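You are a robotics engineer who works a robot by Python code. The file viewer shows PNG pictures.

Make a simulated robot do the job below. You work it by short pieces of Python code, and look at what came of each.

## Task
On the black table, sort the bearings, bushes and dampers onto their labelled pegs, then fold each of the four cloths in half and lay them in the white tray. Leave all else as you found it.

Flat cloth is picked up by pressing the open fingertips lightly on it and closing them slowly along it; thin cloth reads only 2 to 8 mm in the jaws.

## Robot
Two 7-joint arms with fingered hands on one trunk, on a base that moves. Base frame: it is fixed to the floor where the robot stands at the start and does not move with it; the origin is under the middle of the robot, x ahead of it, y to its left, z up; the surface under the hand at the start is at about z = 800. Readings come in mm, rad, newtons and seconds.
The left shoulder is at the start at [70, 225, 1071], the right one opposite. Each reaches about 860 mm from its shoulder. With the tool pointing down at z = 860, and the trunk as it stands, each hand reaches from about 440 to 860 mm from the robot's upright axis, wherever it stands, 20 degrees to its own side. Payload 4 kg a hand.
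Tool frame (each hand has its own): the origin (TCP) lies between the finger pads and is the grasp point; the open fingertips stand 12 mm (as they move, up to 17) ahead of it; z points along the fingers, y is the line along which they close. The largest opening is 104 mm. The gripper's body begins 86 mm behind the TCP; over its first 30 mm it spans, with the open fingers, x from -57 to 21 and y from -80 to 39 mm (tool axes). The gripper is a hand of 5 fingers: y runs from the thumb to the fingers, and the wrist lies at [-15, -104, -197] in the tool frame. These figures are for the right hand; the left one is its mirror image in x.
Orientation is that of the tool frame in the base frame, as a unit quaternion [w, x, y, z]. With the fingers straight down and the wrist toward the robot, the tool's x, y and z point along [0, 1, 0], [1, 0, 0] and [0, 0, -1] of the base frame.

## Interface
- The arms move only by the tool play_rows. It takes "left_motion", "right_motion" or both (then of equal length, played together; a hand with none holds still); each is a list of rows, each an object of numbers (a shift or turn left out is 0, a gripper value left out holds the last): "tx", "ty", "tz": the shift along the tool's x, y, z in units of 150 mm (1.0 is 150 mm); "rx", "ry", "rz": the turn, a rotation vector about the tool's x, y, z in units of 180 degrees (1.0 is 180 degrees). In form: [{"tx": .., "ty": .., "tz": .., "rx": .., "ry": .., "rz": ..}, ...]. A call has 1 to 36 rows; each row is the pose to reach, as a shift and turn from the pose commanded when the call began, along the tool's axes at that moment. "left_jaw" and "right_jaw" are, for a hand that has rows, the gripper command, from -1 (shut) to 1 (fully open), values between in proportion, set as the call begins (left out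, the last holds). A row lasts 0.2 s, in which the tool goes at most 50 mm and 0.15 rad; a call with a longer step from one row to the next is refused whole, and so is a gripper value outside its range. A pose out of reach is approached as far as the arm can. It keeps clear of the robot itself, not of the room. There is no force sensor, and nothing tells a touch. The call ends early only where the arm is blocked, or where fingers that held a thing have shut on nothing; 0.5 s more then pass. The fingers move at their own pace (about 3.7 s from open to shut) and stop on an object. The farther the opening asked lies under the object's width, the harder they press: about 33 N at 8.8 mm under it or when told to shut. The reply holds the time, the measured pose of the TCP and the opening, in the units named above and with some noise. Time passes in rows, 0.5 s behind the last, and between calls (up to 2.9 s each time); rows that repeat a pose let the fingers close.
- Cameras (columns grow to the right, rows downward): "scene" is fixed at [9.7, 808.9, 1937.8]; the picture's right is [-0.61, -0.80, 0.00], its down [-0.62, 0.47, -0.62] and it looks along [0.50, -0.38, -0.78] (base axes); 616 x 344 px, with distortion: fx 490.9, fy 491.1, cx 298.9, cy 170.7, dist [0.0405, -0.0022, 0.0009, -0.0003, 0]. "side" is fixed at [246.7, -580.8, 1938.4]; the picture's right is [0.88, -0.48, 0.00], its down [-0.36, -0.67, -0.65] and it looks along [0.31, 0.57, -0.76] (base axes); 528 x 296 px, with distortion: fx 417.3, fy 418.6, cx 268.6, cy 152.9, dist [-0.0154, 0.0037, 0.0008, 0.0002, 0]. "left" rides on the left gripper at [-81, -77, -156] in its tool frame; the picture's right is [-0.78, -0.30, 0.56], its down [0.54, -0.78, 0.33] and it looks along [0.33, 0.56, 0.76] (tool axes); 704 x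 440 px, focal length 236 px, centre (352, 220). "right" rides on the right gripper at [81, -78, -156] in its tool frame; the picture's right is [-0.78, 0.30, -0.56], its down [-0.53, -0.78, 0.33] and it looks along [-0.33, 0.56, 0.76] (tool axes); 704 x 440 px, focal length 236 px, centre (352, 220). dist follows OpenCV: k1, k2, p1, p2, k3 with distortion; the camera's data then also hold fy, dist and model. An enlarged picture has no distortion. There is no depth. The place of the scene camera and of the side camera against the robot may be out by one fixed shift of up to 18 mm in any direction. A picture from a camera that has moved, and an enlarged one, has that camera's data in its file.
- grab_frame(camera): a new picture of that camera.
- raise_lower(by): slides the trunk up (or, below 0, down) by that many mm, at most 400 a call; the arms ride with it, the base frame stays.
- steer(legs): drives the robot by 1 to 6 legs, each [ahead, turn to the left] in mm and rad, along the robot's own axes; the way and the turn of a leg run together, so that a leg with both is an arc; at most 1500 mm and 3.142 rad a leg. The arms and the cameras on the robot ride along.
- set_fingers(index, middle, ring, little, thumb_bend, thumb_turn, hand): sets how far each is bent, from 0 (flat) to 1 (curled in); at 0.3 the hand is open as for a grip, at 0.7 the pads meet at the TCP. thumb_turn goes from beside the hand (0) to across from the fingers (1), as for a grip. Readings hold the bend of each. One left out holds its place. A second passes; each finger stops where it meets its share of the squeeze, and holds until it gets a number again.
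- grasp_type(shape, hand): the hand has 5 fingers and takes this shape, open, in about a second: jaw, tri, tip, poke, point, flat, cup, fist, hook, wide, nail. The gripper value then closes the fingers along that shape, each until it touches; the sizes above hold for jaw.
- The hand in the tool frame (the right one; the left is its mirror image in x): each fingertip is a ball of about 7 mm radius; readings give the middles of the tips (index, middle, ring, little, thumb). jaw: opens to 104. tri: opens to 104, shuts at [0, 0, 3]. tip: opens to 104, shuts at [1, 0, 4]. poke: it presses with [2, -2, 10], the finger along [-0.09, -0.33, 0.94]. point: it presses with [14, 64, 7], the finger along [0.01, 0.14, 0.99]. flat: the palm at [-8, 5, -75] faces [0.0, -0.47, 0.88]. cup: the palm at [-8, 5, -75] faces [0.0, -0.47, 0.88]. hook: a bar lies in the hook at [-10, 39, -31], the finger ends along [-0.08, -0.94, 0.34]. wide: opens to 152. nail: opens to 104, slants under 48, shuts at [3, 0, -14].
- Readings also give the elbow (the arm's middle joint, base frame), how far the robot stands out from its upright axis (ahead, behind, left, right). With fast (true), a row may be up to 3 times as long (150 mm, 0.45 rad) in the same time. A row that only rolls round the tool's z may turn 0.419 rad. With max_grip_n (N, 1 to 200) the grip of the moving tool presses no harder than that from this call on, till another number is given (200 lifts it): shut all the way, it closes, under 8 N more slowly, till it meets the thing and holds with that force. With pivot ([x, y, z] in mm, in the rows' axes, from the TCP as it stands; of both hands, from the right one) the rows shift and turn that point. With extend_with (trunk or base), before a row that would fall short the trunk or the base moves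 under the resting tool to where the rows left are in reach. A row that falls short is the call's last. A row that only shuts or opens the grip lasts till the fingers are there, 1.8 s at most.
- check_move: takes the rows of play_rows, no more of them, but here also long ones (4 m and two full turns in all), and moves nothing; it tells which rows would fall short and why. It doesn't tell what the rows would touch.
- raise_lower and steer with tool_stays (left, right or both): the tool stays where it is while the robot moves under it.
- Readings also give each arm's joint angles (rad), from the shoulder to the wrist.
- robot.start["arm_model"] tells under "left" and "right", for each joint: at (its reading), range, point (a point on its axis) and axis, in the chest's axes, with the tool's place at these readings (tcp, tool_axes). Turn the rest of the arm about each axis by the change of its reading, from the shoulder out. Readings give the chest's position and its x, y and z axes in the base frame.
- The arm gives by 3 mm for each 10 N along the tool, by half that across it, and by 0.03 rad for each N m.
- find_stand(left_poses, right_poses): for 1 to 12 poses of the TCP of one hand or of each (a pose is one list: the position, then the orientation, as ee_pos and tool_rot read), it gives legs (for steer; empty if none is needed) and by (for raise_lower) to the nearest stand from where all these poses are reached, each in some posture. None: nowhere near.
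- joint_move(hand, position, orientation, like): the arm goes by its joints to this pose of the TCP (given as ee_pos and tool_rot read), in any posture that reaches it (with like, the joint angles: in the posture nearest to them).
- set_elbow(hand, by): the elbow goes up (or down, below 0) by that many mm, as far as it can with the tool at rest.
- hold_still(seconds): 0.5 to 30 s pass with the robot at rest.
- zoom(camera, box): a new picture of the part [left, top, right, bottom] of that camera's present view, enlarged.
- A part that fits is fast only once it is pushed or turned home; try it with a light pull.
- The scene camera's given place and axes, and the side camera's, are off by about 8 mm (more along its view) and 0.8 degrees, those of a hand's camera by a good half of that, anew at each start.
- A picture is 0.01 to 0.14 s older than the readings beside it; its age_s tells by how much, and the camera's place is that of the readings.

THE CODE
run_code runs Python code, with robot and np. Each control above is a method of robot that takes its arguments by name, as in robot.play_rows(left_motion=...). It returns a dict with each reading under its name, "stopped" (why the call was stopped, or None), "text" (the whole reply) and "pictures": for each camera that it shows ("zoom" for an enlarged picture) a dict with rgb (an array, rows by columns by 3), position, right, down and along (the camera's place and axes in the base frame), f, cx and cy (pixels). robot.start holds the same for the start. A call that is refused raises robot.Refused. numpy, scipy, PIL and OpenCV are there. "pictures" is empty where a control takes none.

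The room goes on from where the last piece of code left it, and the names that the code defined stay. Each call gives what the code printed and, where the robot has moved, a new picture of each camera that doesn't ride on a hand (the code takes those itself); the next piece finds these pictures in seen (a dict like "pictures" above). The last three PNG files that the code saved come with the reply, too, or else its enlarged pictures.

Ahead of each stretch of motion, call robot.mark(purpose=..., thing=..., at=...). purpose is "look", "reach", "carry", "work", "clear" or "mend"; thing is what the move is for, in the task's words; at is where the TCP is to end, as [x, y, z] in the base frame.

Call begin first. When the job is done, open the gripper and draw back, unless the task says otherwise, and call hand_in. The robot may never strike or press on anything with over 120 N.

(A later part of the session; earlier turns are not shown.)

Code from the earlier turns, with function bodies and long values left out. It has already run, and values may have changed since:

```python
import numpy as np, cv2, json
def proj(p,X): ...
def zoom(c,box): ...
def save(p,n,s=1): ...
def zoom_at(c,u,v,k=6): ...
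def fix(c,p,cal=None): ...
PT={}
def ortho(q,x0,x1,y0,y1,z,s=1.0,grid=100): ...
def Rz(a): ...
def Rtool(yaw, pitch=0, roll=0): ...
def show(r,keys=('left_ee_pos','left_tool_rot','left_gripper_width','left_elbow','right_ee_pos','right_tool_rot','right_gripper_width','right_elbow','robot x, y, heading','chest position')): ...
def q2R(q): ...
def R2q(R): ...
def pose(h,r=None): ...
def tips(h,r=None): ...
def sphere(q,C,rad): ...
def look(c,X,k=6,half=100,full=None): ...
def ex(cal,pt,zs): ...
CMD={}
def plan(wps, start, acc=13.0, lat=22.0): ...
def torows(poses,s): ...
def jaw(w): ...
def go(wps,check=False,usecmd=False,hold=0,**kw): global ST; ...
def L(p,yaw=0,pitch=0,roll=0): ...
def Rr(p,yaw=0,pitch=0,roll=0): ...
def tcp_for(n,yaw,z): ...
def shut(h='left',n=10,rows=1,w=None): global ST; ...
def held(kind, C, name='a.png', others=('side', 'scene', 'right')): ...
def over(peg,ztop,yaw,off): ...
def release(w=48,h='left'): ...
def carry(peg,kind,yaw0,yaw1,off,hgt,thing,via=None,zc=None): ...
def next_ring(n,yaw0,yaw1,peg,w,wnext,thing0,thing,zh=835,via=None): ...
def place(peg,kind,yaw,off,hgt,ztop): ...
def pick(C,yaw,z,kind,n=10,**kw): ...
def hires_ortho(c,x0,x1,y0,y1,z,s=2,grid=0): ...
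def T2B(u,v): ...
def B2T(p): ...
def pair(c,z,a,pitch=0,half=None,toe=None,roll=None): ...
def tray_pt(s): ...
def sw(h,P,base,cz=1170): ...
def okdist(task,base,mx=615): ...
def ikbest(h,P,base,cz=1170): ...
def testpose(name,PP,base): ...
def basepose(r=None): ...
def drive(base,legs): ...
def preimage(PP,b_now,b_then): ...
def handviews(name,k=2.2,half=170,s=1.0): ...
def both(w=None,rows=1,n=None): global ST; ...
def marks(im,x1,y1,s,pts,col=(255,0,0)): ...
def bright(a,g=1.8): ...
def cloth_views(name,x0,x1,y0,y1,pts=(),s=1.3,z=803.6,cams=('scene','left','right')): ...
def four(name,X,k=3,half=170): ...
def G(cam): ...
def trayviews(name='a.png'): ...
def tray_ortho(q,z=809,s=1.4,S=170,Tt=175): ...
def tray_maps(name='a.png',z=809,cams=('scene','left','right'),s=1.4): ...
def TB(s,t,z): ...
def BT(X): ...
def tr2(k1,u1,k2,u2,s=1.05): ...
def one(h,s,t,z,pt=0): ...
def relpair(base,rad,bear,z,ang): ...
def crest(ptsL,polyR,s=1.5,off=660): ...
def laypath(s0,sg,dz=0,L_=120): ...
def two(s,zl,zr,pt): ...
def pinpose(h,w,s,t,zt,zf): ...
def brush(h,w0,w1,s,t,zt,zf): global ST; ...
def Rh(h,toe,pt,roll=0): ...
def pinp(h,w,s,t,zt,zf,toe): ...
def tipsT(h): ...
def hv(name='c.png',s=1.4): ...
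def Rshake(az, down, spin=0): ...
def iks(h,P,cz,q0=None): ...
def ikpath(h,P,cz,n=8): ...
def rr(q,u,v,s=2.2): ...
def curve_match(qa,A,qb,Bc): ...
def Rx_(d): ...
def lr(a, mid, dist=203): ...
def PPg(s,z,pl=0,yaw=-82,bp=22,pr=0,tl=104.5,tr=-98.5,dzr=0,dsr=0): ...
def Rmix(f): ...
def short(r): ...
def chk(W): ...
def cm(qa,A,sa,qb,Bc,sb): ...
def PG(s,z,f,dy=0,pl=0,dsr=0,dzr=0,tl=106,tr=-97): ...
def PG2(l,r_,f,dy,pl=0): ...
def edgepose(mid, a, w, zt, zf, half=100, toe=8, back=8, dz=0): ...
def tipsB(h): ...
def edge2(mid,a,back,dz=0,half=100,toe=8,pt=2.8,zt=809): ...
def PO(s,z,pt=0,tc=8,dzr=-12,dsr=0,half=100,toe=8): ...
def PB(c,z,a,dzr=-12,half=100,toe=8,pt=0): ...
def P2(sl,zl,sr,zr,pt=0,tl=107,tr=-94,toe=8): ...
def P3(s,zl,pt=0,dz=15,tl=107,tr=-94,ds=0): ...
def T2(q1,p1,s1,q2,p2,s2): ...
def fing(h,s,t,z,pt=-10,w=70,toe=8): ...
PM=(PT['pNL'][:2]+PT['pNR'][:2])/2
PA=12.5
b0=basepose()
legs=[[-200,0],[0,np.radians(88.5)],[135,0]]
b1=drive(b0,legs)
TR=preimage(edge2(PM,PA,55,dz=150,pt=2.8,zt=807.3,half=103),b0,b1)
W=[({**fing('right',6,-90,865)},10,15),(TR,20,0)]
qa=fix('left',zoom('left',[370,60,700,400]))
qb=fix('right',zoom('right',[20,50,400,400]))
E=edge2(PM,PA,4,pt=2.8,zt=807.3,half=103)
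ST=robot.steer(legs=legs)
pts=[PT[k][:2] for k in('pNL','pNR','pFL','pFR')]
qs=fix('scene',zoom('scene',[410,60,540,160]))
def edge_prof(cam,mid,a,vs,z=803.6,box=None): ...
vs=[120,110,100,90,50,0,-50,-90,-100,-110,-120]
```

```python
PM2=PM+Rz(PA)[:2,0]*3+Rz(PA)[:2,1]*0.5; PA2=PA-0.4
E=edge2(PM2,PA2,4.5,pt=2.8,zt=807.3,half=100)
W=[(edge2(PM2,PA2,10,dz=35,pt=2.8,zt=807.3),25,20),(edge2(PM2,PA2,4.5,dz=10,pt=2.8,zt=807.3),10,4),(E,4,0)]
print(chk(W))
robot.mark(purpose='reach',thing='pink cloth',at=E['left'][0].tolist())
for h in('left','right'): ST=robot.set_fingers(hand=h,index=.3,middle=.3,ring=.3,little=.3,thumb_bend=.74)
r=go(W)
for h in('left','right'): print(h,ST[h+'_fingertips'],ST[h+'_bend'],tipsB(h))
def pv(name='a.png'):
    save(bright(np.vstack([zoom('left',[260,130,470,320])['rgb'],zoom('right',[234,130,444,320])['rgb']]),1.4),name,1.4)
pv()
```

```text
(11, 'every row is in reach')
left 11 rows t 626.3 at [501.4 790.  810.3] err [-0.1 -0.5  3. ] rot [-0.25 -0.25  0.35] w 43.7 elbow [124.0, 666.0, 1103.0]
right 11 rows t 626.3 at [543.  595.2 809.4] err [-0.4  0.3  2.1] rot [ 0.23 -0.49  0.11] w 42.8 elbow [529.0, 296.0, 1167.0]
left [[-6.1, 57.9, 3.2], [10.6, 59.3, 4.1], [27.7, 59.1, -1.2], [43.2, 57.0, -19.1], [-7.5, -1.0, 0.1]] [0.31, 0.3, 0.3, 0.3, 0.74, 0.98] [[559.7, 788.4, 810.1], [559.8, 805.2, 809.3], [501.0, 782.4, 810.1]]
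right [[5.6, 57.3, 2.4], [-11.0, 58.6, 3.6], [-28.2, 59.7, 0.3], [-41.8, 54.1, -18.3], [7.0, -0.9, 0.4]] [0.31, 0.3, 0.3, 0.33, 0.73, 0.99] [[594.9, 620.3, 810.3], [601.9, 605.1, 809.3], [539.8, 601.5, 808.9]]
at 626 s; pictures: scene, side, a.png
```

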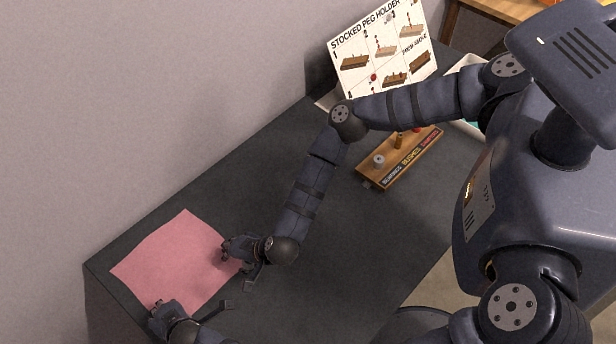

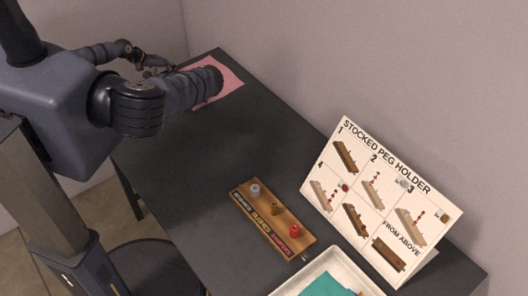

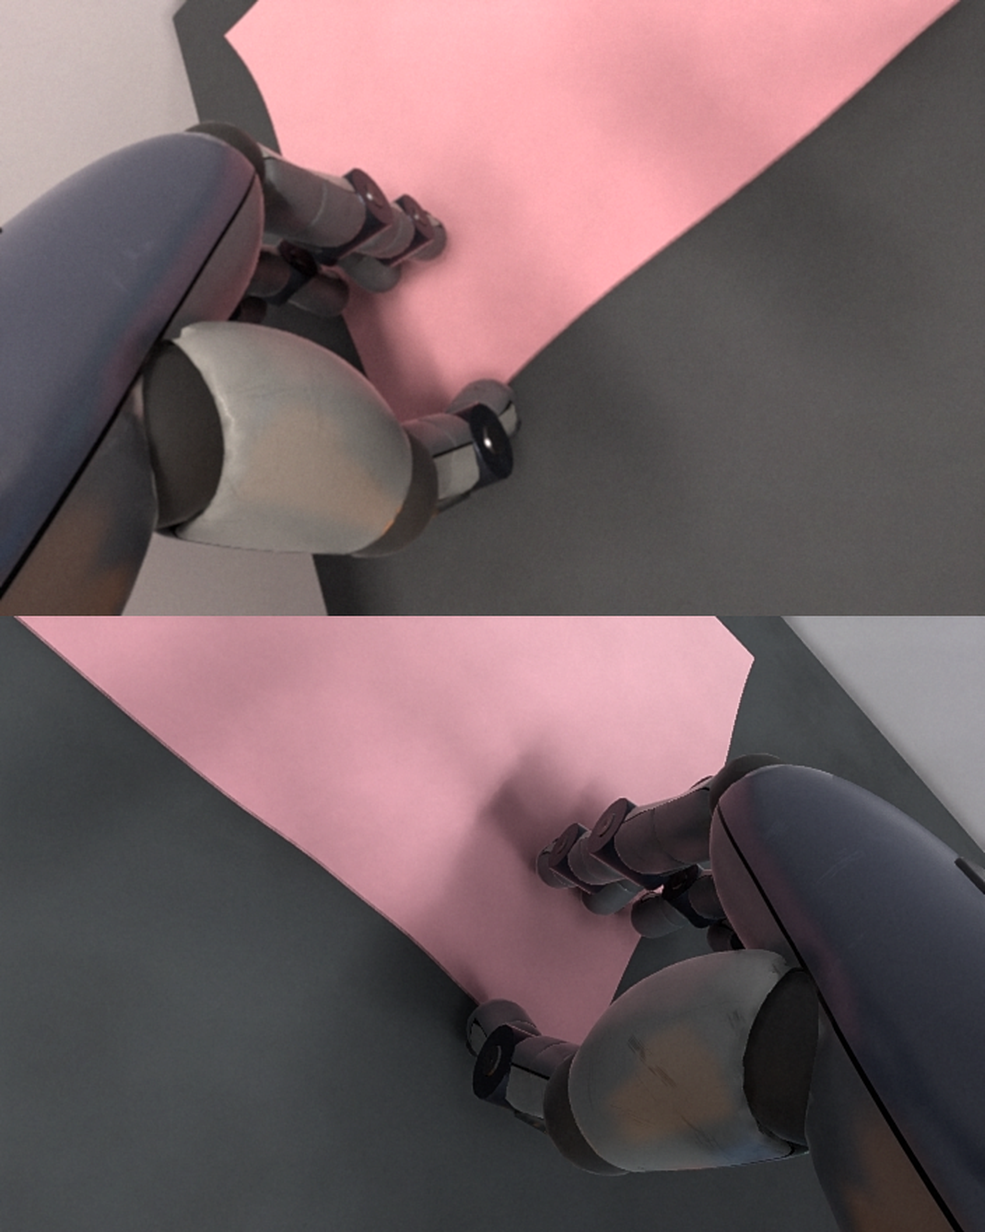

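```python
robot.mark(purpose='reach',thing='pink cloth',at=E['left'][0].tolist())
for h in('left','right'): ST=robot.set_fingers(hand=h,index=.57,middle=.57,ring=.57)
for h in('left','right'): print(h,ST[h+'_ee_pos'],ST[h+'_fingertips'],ST[h+'_bend'],tipsB(h))
pv()
```

```text
left [504.8, 789.8, 812.2] [[-5.6, 26.9, 3.4], [11.2, 28.4, 4.1], [27.0, 25.7, 0.1], [43.2, 57.0, -19.1], [-7.3, 5.3, -2.3]] [0.55, 0.53, 0.56, 0.3, 0.78, 0.99] [[532.2, 786.2, 810.5], [532.5, 803.1, 810.0], [510.5, 782.9, 814.8]]
right [546.5, 596.0, 811.1] [[7.3, 41.9, 7.6], [-11.1, 41.2, 4.0], [-28.4, 26.9, 1.3], [-42.3, 56.1, -17.3], [0.9, 4.9, -4.6]] [0.41, 0.43, 0.55, 0.32, 0.8, 1.0] [[583.7, 617.5, 806.2], [589.2, 599.9, 809.8], [550.5, 598.4, 816.0]]
at 629 s; pictures: scene, side, a.png
```

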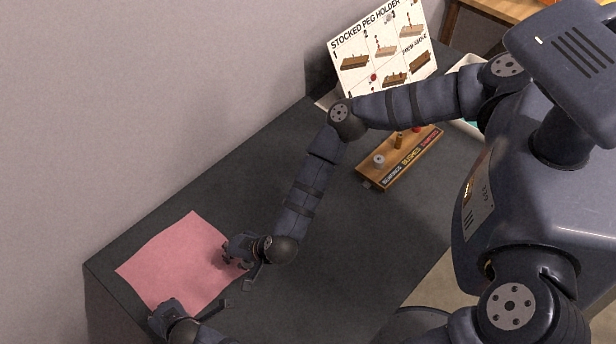

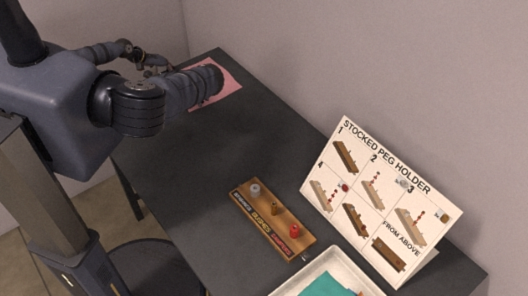

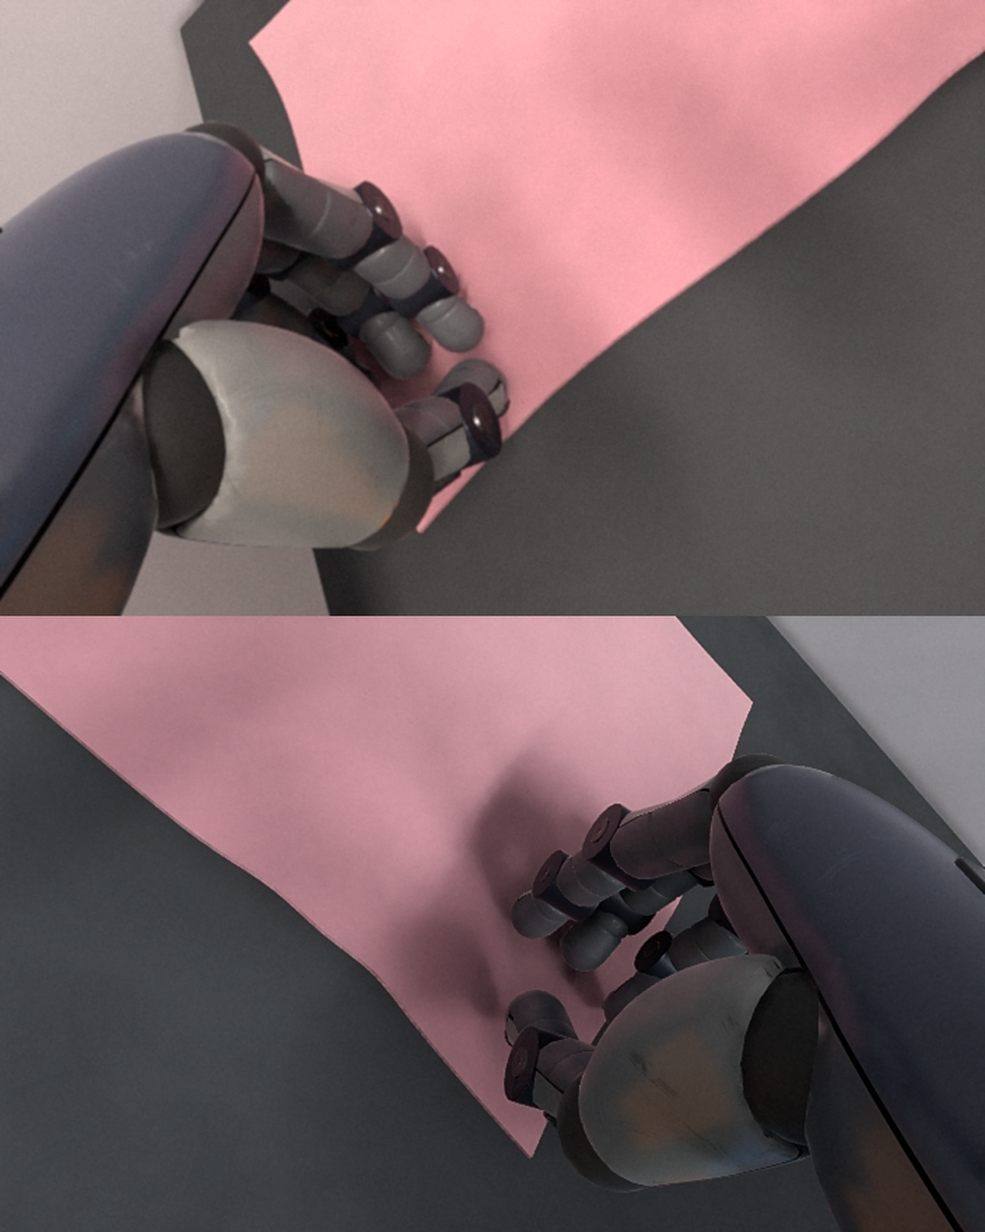

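```python
robot.mark(purpose='mend',thing='pink cloth',at=(E['left'][0]-Rz(PA)[:,0]*20).tolist())
CMD.clear()
U={h:(pose(h)[0]+[0,0,10],pose(h)[1]) for h in('left','right')}
U2={h:(E[h][0]+[0,0,20]-Rz(PA)[:,0]*(20 if h=='left' else 28),E[h][1]) for h in('left','right')}
r=go([(U,6,3),(U2,10,0)])
for h in('left','right'): ST=robot.set_fingers(hand=h,index=.39,middle=.39,ring=.39,little=.3,thumb_bend=.71)
for h in('left','right'): print(h,ST[h+'_ee_pos'],ST[h+'_fingertips'],ST[h+'_bend'],tipsB(h))
pts=[PT[k][:2] for k in('pNL','pNR','pFL','pFR')]
cloth_views('b.png',440,840,520,920,pts,s=1.3)
pv()
```

```text
left 6 rows t 630.9 at [478.9 786.8 823.2] err [-3.1  0.6 -4.1] rot [-0.03  0.97 -0.29] w 6.8 elbow [91.0, 679.0, 1102.0]
right 6 rows t 630.9 at [513.4 587.9 823.9] err [-2.7 -1.  -3.4] rot [-0.61  0.51  0.09] w 8.4 elbow [533.0, 295.0, 1170.0]
left [478.9, 786.9, 823.1] [[-6.1, 46.9, 3.9], [10.9, 46.8, 5.0], [26.8, 47.7, 0.1], [43.2, 57.0, -19.1], [-5.8, -7.3, 2.5]] [0.39, 0.39, 0.39, 0.3, 0.73, 0.98] [[526.2, 784.0, 820.6], [525.0, 800.9, 819.7], [472.1, 780.7, 820.3]]
right [513.6, 588.0, 823.8] [[6.4, 47.4, 4.6], [-11.2, 47.2, 4.2], [-27.1, 47.8, 0.0], [-42.3, 56.1, -17.3], [5.6, -6.9, 3.1]] [0.39, 0.39, 0.39, 0.31, 0.73, 0.99] [[556.0, 610.4, 820.8], [561.9, 593.8, 821.5], [505.3, 590.9, 820.4]]
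at 633 s; pictures: scene, side, b.png, a.png
```

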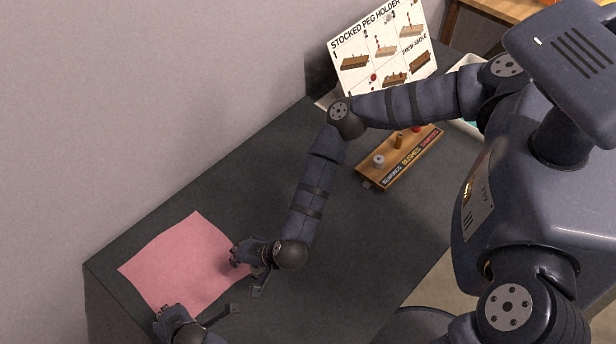

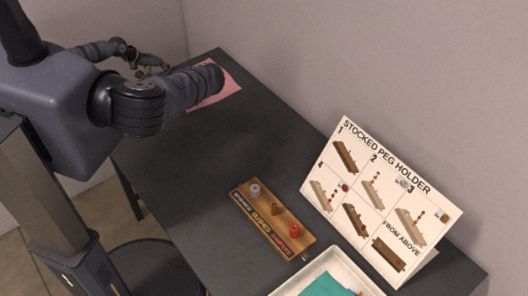

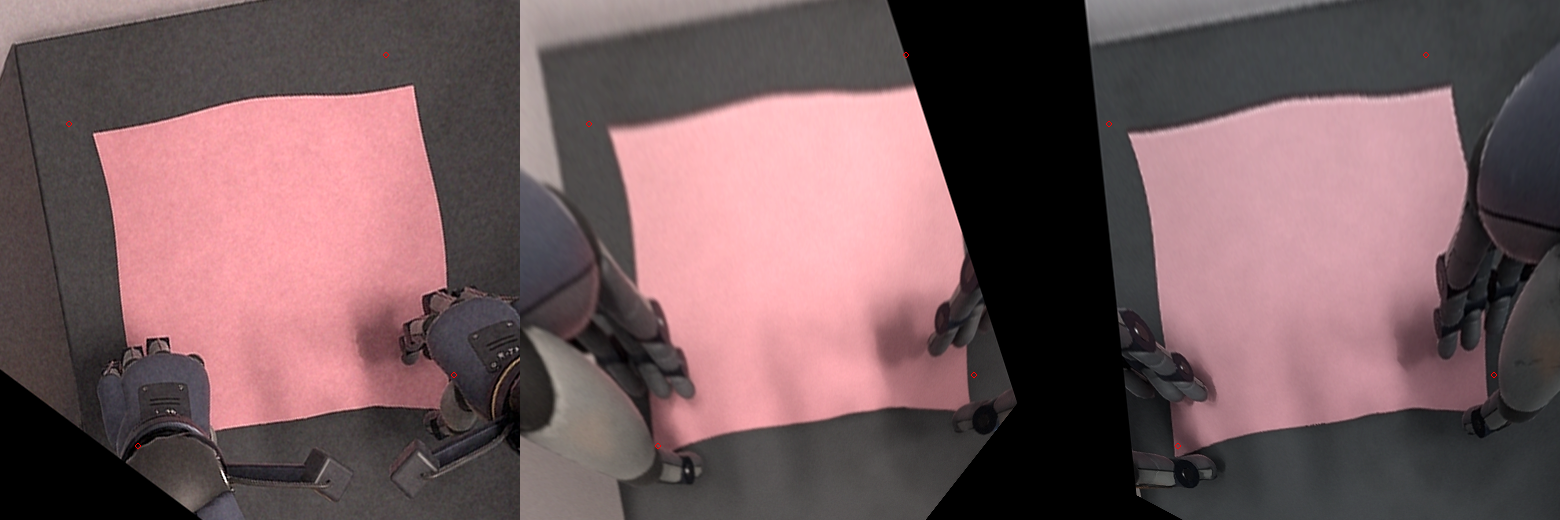

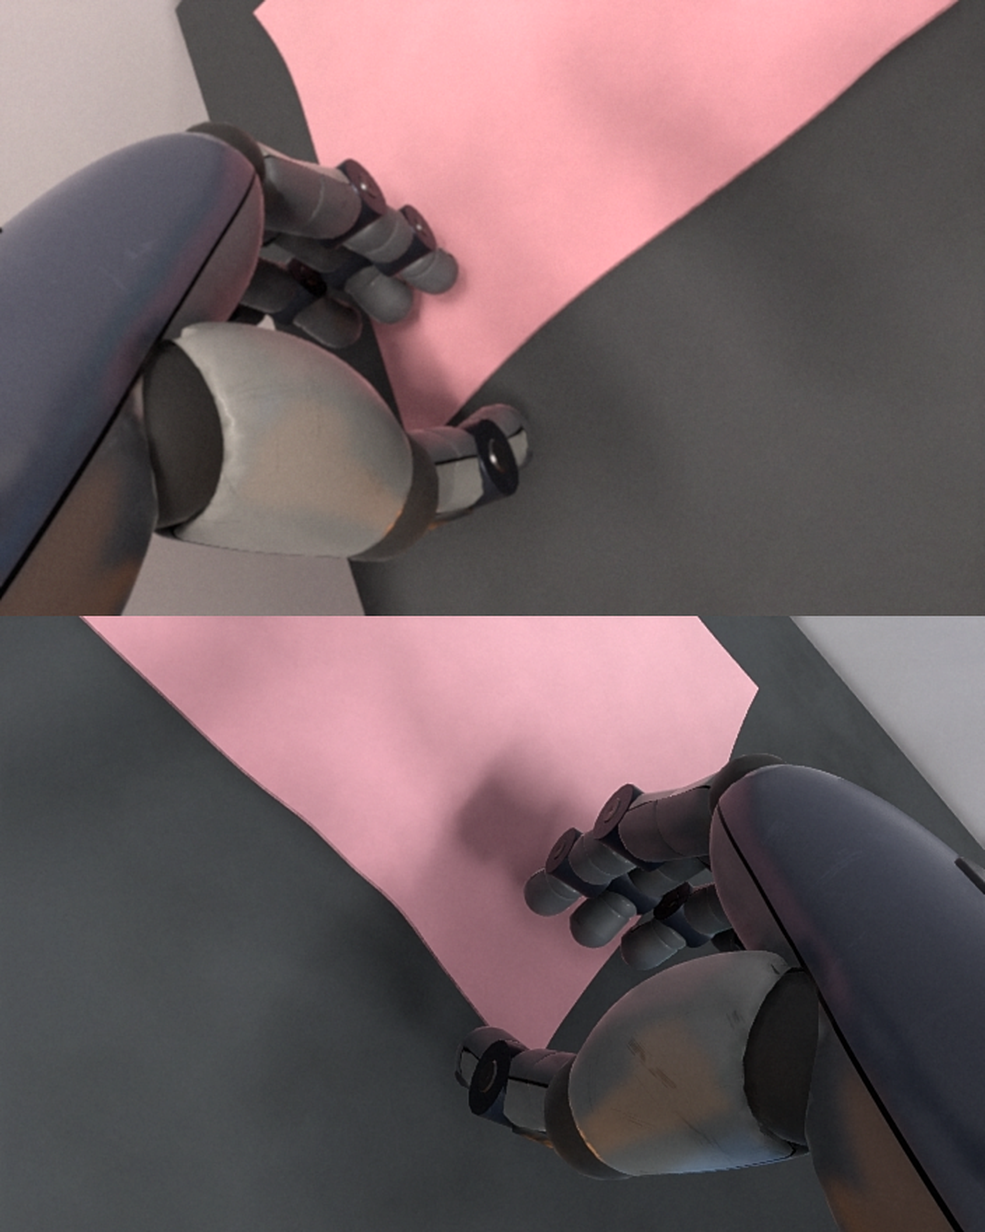

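```python
CMD.clear()
def corner_guess(): pass
PM3=np.array([506.,686.]); PA3=8.0
vs=[115,105,95,85,70,50,0,-50,-70,-85,-95,-105,-115]
print(vs)
print('L',edge_prof('left',PM3,PA3,vs)); print('R',edge_prof('right',PM3,PA3,vs))
for cam in('left','right'):
    for a_,m in((PA3-90,PM3+Rz(PA3)[:2,:2]@[30,125]),(PA3+90,PM3+Rz(PA3)[:2,:2]@[30,-125])):
        print(cam,edge_prof(cam,m,a_,[-15,0,15]))
ims=[]
for cam in('left','right'):
    im=ortho(G(cam),450,600,530,850,803.6,3,0); ims.append(marks(im,600,850,3,[PM3+Rz(PA3)[:2,:2]@[0,v] for v in(125,100,50,0,-50,-100,-125)]))
save(bright(np.vstack(ims),1.3),'a.png')
```

```text
[115, 105, 95, 85, 70, 50, 0, -50, -70, -85, -95, -105, -115]
L [7.1, 7.3, 9.1, 10.5, 12.0, 12.3, 11.7, 14.2, 11.1, 8.2, 6.3, 5.6, -18.9]
R [-0.2, 6.2, 8.2, 9.6, 11.1, 11.3, 11.0, 13.2, 10.1, 7.3, 5.3, 8.0, -20.0]
left [11.2, 7.6, -20.0]
left [8.2, 10.1, 11.0]
right [8.3, 3.4, -5.4]
right [-3.0, 11.1, 12.3]
at 633 s; pictures: a.png
```

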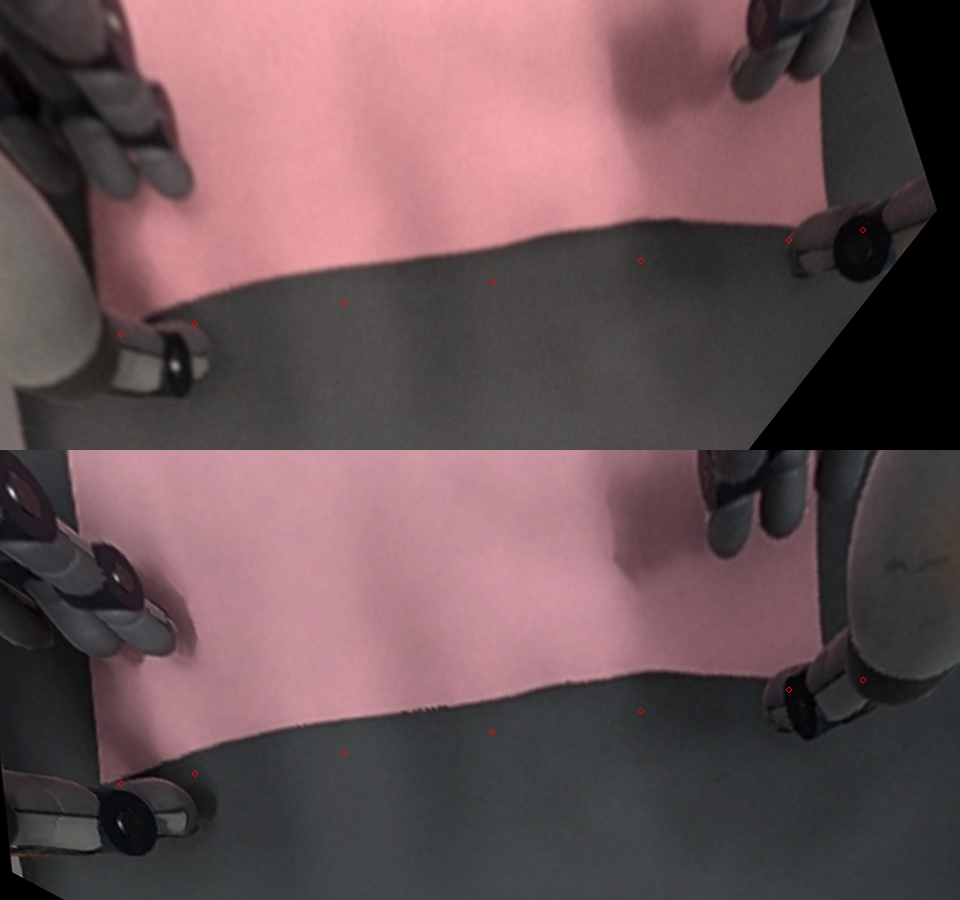

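```python
PA4=8.0; PM4=PM3+Rz(PA3)[:2,:2]@[7.5,8]
for h in('left','right'): ST=robot.set_fingers(hand=h,index=.44,middle=.44,ring=.44)
for h in('left','right'): print(h,ST[h+'_fingertips'])
def E4(dz=0,pt=2.4): return edge2(PM4,PA4,-7.5,dz=dz,pt=pt,zt=809.6)
for h in('left','right'):
    p,R=E4()[h]; print(h,[(Rz(-PA4)@(p+R@l-np.r_[PM4,0])).round(1).tolist() for l in np.array(ST[h+'_fingertips'])[[0,1,2,4]]])
robot.mark(purpose='mend',thing='pink cloth',at=E4()['left'][0].tolist())
r=go([(E4(9),8,4),(E4(),3,0)])
for h in('left','right'): print(h,ST[h+'_fingertips'],ST[h+'_bend'],tipsB(h))
pv()
```

```text
left [[-5.4, 40.8, 3.9], [11.3, 41.5, 3.8], [26.7, 40.7, -0.8], [43.2, 57.0, -19.1], [-5.8, -7.3, 2.5]]
right [[5.7, 40.9, 3.8], [-10.9, 41.1, 3.9], [-26.6, 41.7, 0.3], [-42.3, 56.1, -17.3], [5.6, -6.9, 3.1]]
left [[47.3, 89.0, 807.4], [50.3, 105.4, 807.6], [51.4, 120.8, 812.2], [-0.4, 95.3, 806.8]]
right [[47.3, -88.7, 807.5], [49.8, -105.1, 807.5], [52.5, -120.5, 811.2], [0.0, -95.4, 806.2]]
left 7 rows t 636.4 at [505.9 795.2 813.9] err [0.1 0.2 4.3] rot [-0.01 -0.22  0.16] w 32.9 elbow [140.0, 665.0, 1111.0]
right 7 rows t 636.4 at [532.3 597.  812.8] err [-1.4  0.   3.2] rot [ 0.24  0.08 -0.22] w 31.3 elbow [521.0, 303.0, 1165.1]
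left [[-5.4, 40.8, 3.9], [11.3, 41.5, 3.8], [26.7, 40.7, -0.8], [43.2, 57.0, -19.1], [-5.8, -7.3, 2.5]] [0.44, 0.44, 0.44, 0.3, 0.73, 0.98] [[546.9, 789.9, 811.8], [547.5, 806.6, 812.0], [498.7, 789.4, 811.0]]
right [[5.7, 40.9, 3.8], [-10.9, 41.1, 3.9], [-26.6, 41.7, 0.3], [-42.3, 56.1, -17.3], [6.3, -5.6, 1.6]] [0.44, 0.44, 0.43, 0.31, 0.73, 0.99] [[570.2, 613.6, 810.7], [574.9, 597.7, 810.6], [525.3, 601.6, 811.0]]
at 636 s; pictures: scene, side, a.png
```

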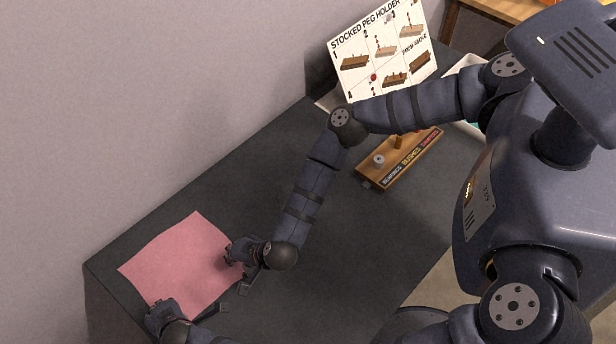

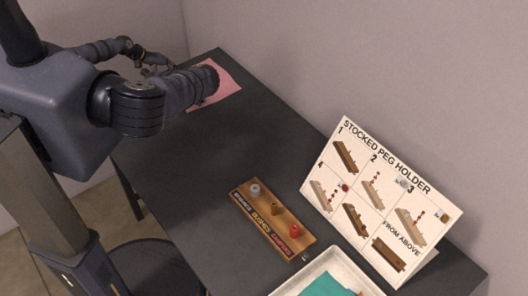

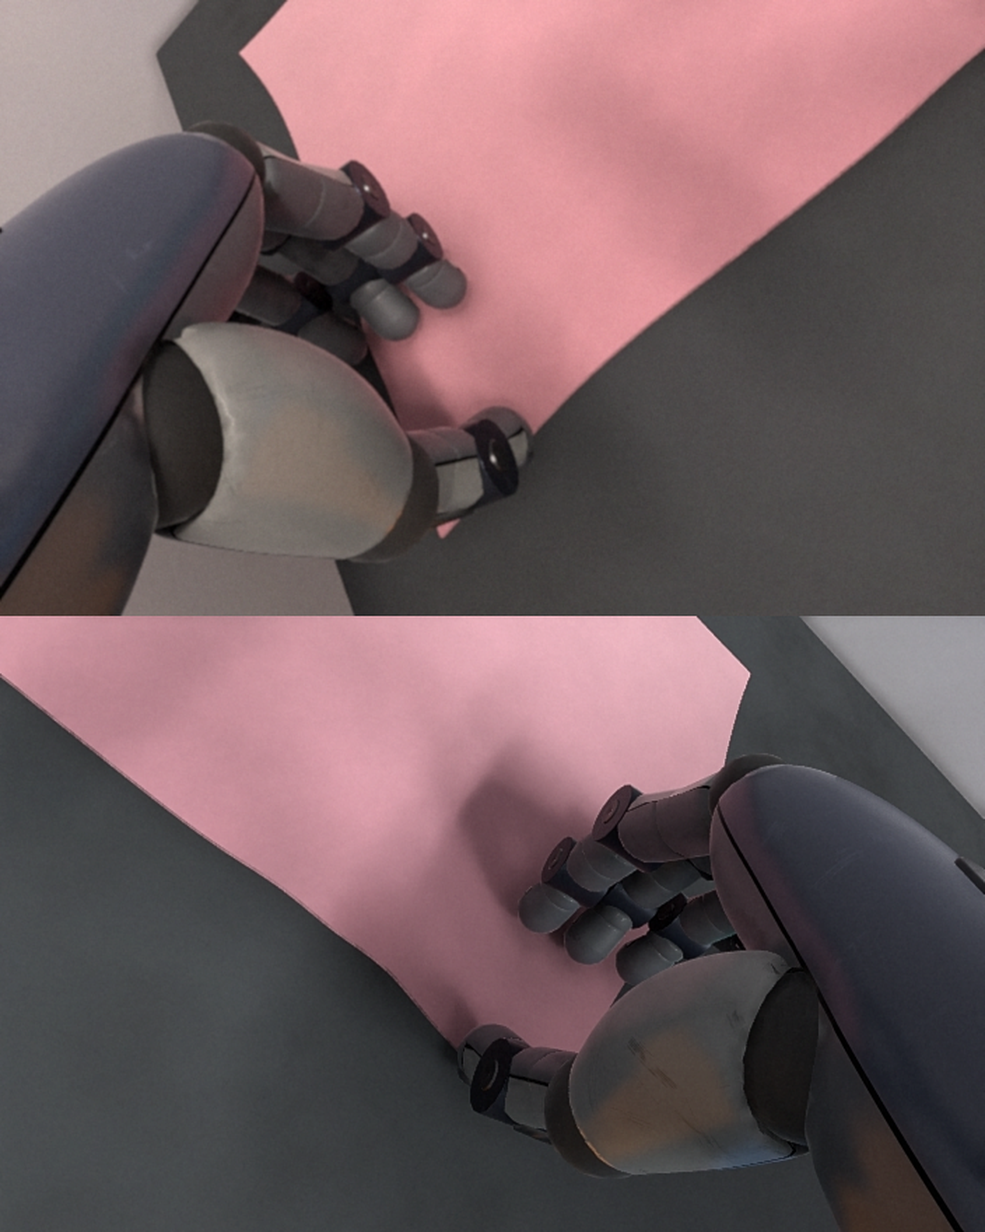

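```python
El=edge2(PM4,PA4,-7.5,pt=1.0,zt=809.4)['left']
r=go([({'left':El},2,0)],usecmd=True); print(tipsB('left'))
for h in('left','right'): ST=robot.set_fingers(hand=h,index=.58,middle=.58,ring=.58)
for h in('left','right'): print(h,ST[h+'_ee_pos'],ST[h+'_fingertips'],ST[h+'_bend'],tipsB(h))
pv()
```

```text
left 4 rows t 637.3 at [506.1 795.3 813.7] err [0.3 0.3 4.3] rot [ 0.1  -0.39  0.16] w 32.9 elbow [145.1, 665.0, 1114.0]
[[547.0, 790.0, 810.8], [547.6, 806.7, 810.9], [498.9, 789.5, 811.0]]
left [506.3, 795.3, 813.7] [[-5.6, 23.7, 3.4], [11.3, 24.0, 4.5], [27.0, 23.7, -0.3], [43.2, 57.0, -19.1], [-6.1, -6.9, 2.7]] [0.56, 0.57, 0.57, 0.3, 0.72, 0.98] [[530.1, 789.8, 810.8], [530.4, 806.7, 809.8], [499.5, 789.2, 810.8]]
right [532.5, 597.0, 812.8] [[6.3, 24.1, 4.1], [-11.8, 25.1, 4.2], [-27.9, 25.3, 1.0], [-42.3, 56.1, -17.3], [6.3, -5.6, 1.6]] [0.57, 0.56, 0.57, 0.31, 0.73, 0.99] [[554.1, 609.7, 809.7], [560.0, 592.5, 809.7], [525.5, 601.6, 811.0]]
at 639 s; pictures: scene, side, a.png
```

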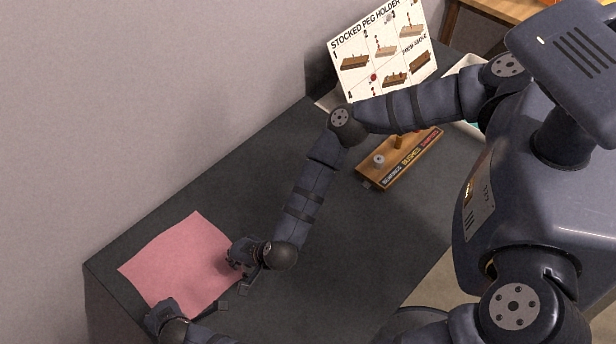

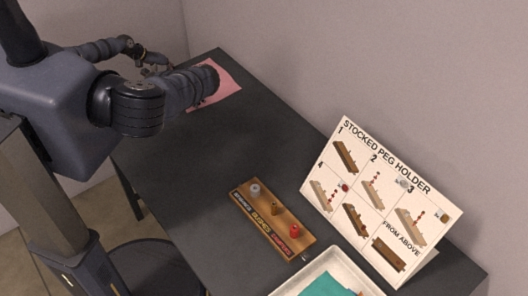

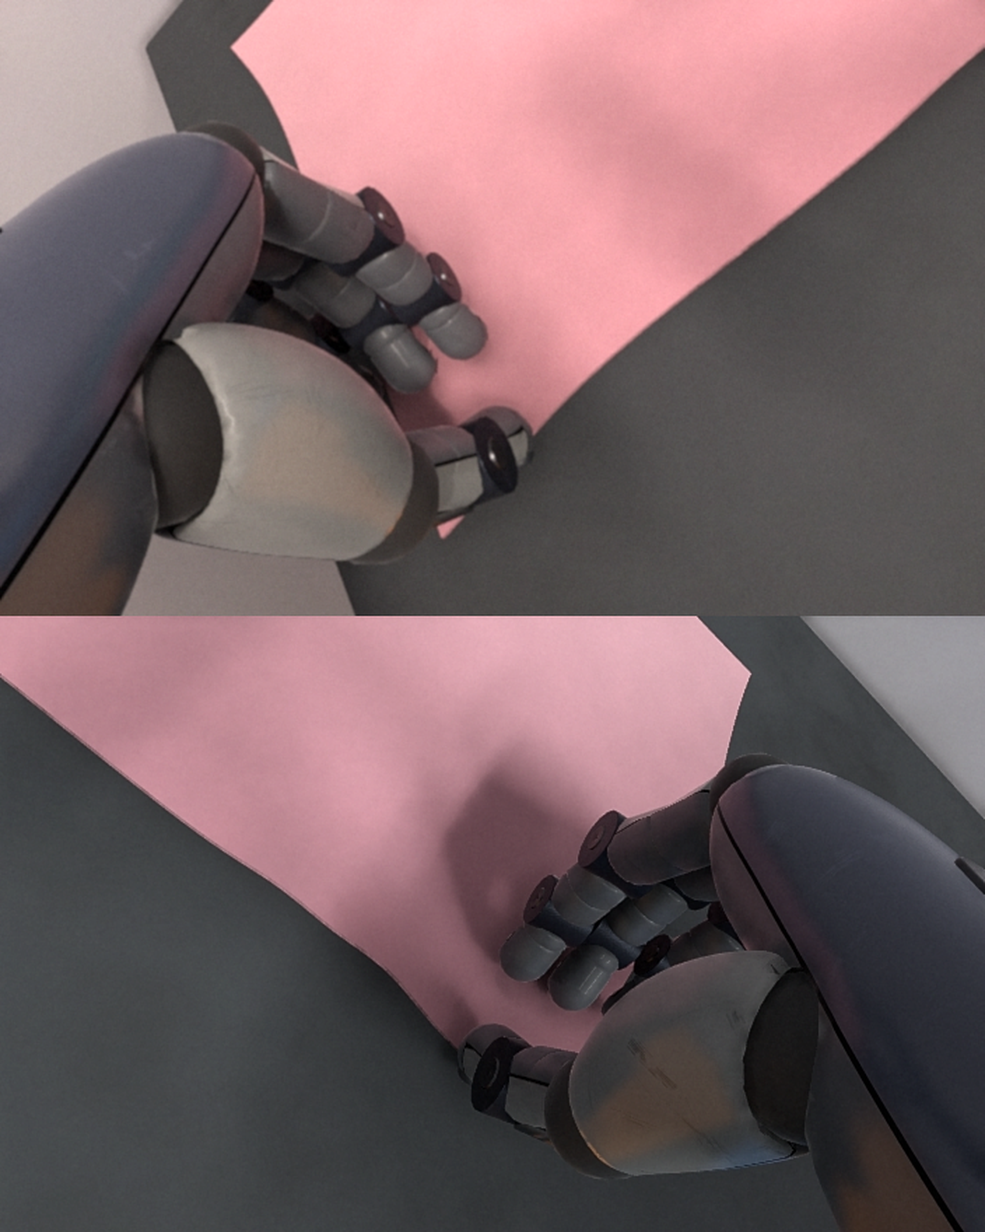

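```python
for h in('left','right'): ST=robot.set_fingers(hand=h,index=.28,middle=.28,ring=.28)
for h in('left','right'): print(h,ST[h+'_ee_pos'],ST[h+'_fingertips'],tipsB(h))
P_={'left':edge2(PM4,PA4,-7.5,pt=-1.3,zt=808.8)['left'],'right':edge2(PM4,PA4,-7.5,pt=0.0,zt=808.4)['right']}
r=go([(P_,2,0)],usecmd=True)
for h in('left','right'): print(h,ST[h+'_fingertips'],tipsB(h))
pv()
```

```text
left [506.1, 795.4, 813.6] [[-5.9, 56.4, 3.2], [10.8, 63.1, 3.8], [28.0, 62.1, 0.2], [43.2, 57.0, -19.1], [-6.5, -5.9, 2.8]] [[562.6, 789.7, 811.7], [569.2, 806.4, 811.4], [500.3, 788.9, 810.6]]
right [532.4, 597.1, 812.8] [[6.0, 51.4, 3.7], [-10.9, 59.7, 4.1], [-27.6, 59.0, -1.2], [-42.3, 56.1, -17.3], [6.3, -5.6, 1.6]] [[580.3, 616.9, 811.1], [592.9, 602.9, 811.1], [525.4, 601.7, 811.0]]
left 7 rows t 643.3 at [506.4 795.2 813.5] err [0.6 0.2 4.7] rot [ 0.27 -0.88  0.32] w 48.4 elbow [152.0, 664.0, 1118.0]
right 7 rows t 643.3 at [532.5 596.9 812.4] err [-1.2 -0.1  4. ] rot [0.32 0.05 0.01] w 52.1 elbow [525.0, 300.0, 1165.0]
left [[-5.9, 56.4, 3.2], [10.8, 63.1, 3.8], [28.0, 62.1, 0.2], [43.2, 57.0, -19.1], [-6.5, -5.9, 2.8]] [[562.8, 789.6, 809.9], [569.4, 806.4, 809.3], [500.5, 788.7, 810.7]]
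right [[6.3, 61.2, 2.5], [-10.4, 61.7, 3.0], [-28.7, 63.4, -0.7], [-42.3, 56.1, -17.3], [6.3, -5.6, 1.6]] [[589.6, 619.8, 810.0], [594.7, 603.9, 809.4], [525.4, 601.4, 810.8]]
at 643 s; pictures: scene, side, a.png
```

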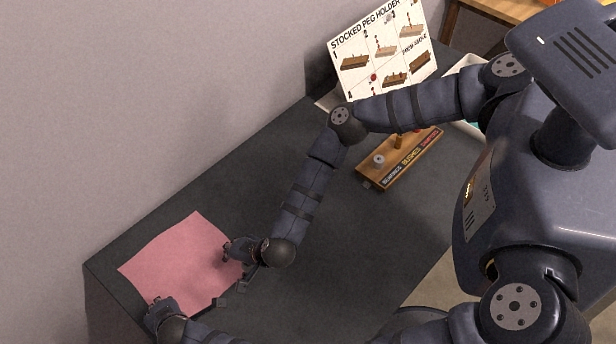

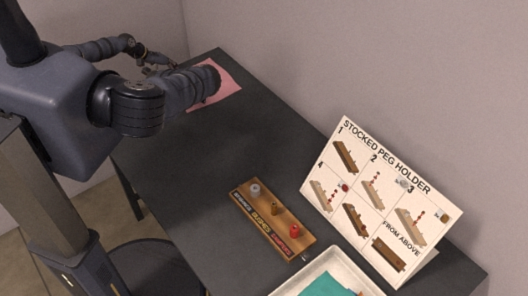

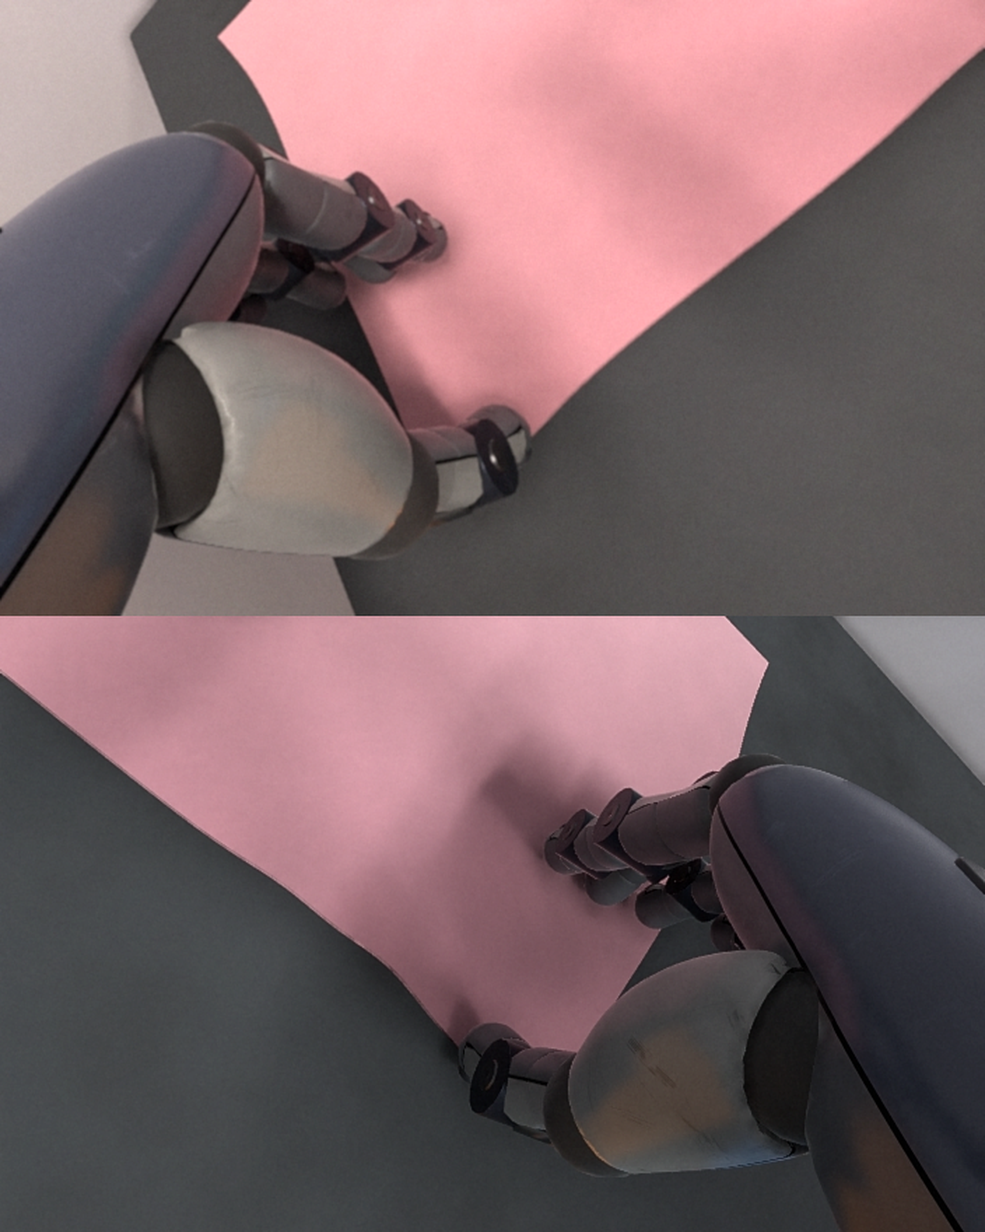

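```python
for h in('left','right'): ST=robot.set_fingers(hand=h,index=.55,middle=.55,ring=.55)
for h in('left','right'): print(h,ST[h+'_ee_pos'],ST[h+'_fingertips'],ST[h+'_bend'],tipsB(h))
pv()
```

```text
left [510.8, 794.1, 814.3] [[-6.9, 38.8, 6.1], [10.4, 28.2, 3.3], [27.7, 27.1, -0.3], [43.2, 57.0, -19.1], [-5.9, -7.1, 3.2]] [0.44, 0.54, 0.55, 0.3, 0.73, 0.98] [[549.7, 787.4, 808.3], [538.9, 804.7, 811.1], [503.7, 788.2, 811.1]]
right [536.6, 598.4, 813.3] [[8.1, 42.3, 5.3], [-12.2, 43.7, 4.9], [-27.9, 31.4, 1.0], [-42.3, 56.1, -17.3], [6.5, -7.3, 2.9]] [0.42, 0.41, 0.52, 0.31, 0.73, 0.98] [[575.0, 617.9, 808.5], [582.0, 598.8, 808.9], [527.8, 602.6, 810.3]]
at 647 s; pictures: scene, side, a.png
```

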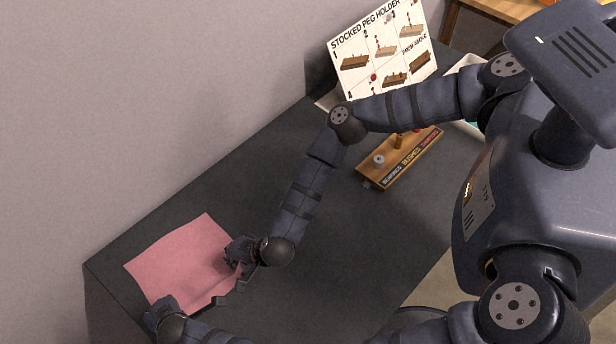

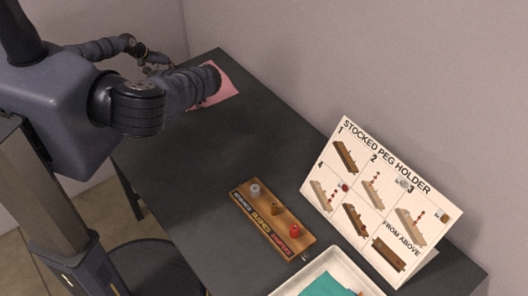

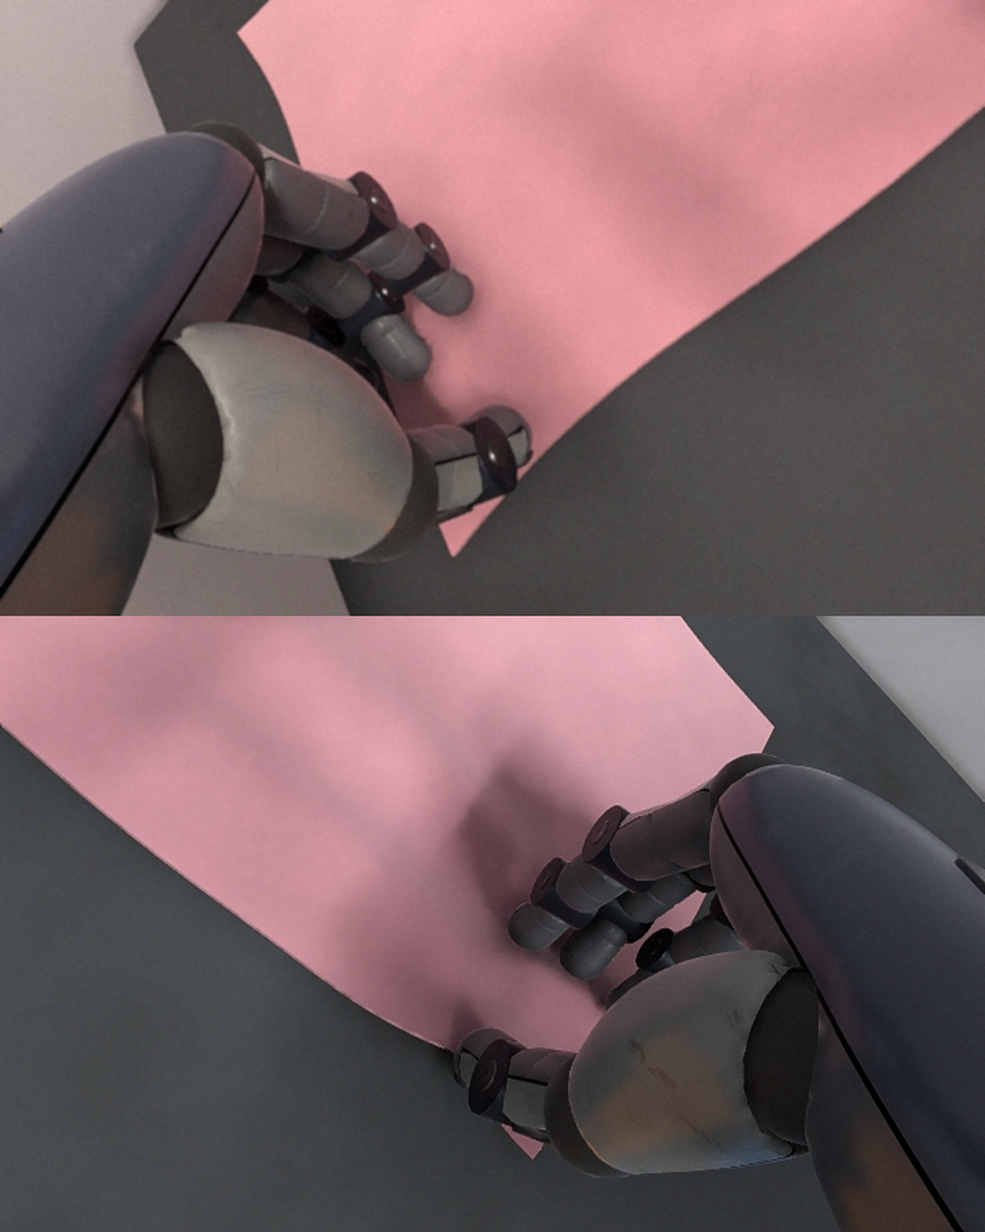

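```python
print(ST['text'][:600])
a=zoom('left',[300,150,420,260])['rgb']; b=zoom('right',[284,150,404,260])['rgb']
save(bright(np.vstack([a,b]),1.4),'a.png',1.4)
L_=G('left'); R_=G('right')
ul=proj(L_,np.array([555,605,806.]))[0]; ur=proj(R_,np.array([525,792,806.]))[0]; print(ul,ur)
a=zoom_at('left',*ul,5)['rgb']; b=zoom_at('right',*ur,5)['rgb']
save(bright(np.vstack([a,b]),1.4),'b.png',1.4)
save(zoom('scene',[130,220,270,340])['rgb'],'c.png',2)
```

```text
time_s: 646.0
left_ee_pos: [510.8, 794.1, 814.3]
left_tool_rot: [0.001, 0.705, 0.709, 0.001]
left_gripper_width: 31.0
left_shape: fingers
left_bend: [0.44, 0.54, 0.55, 0.3, 0.73, 0.98]
left_fingertips: [[-6.9, 38.8, 6.1], [10.4, 28.2, 3.3], [27.7, 27.1, -0.3], [43.2, 57.0, -19.1], [-5.9, -7.1, 3.2]]
left_joint angles: [0.853, 0.271, -0.88, 0.637, 1.246, -0.717, -0.719]
left_elbow: [154.0, 663.0, 1118.0]
right_ee_pos: [536.6, 598.4, 813.3]
right_tool_rot: [0.002, 0.601, 0.799, 0.006]
right_gripper_width: 34.1
right_shape: fingers
right_bend: [0.42, 0.41, 0.52, 0.31, 0.73, 0.98]
right_fingertips
[569.69266944  64.34261769] [138.49518025  75.22590039]
at 647 s; pictures: a.png, b.png, c.png
```

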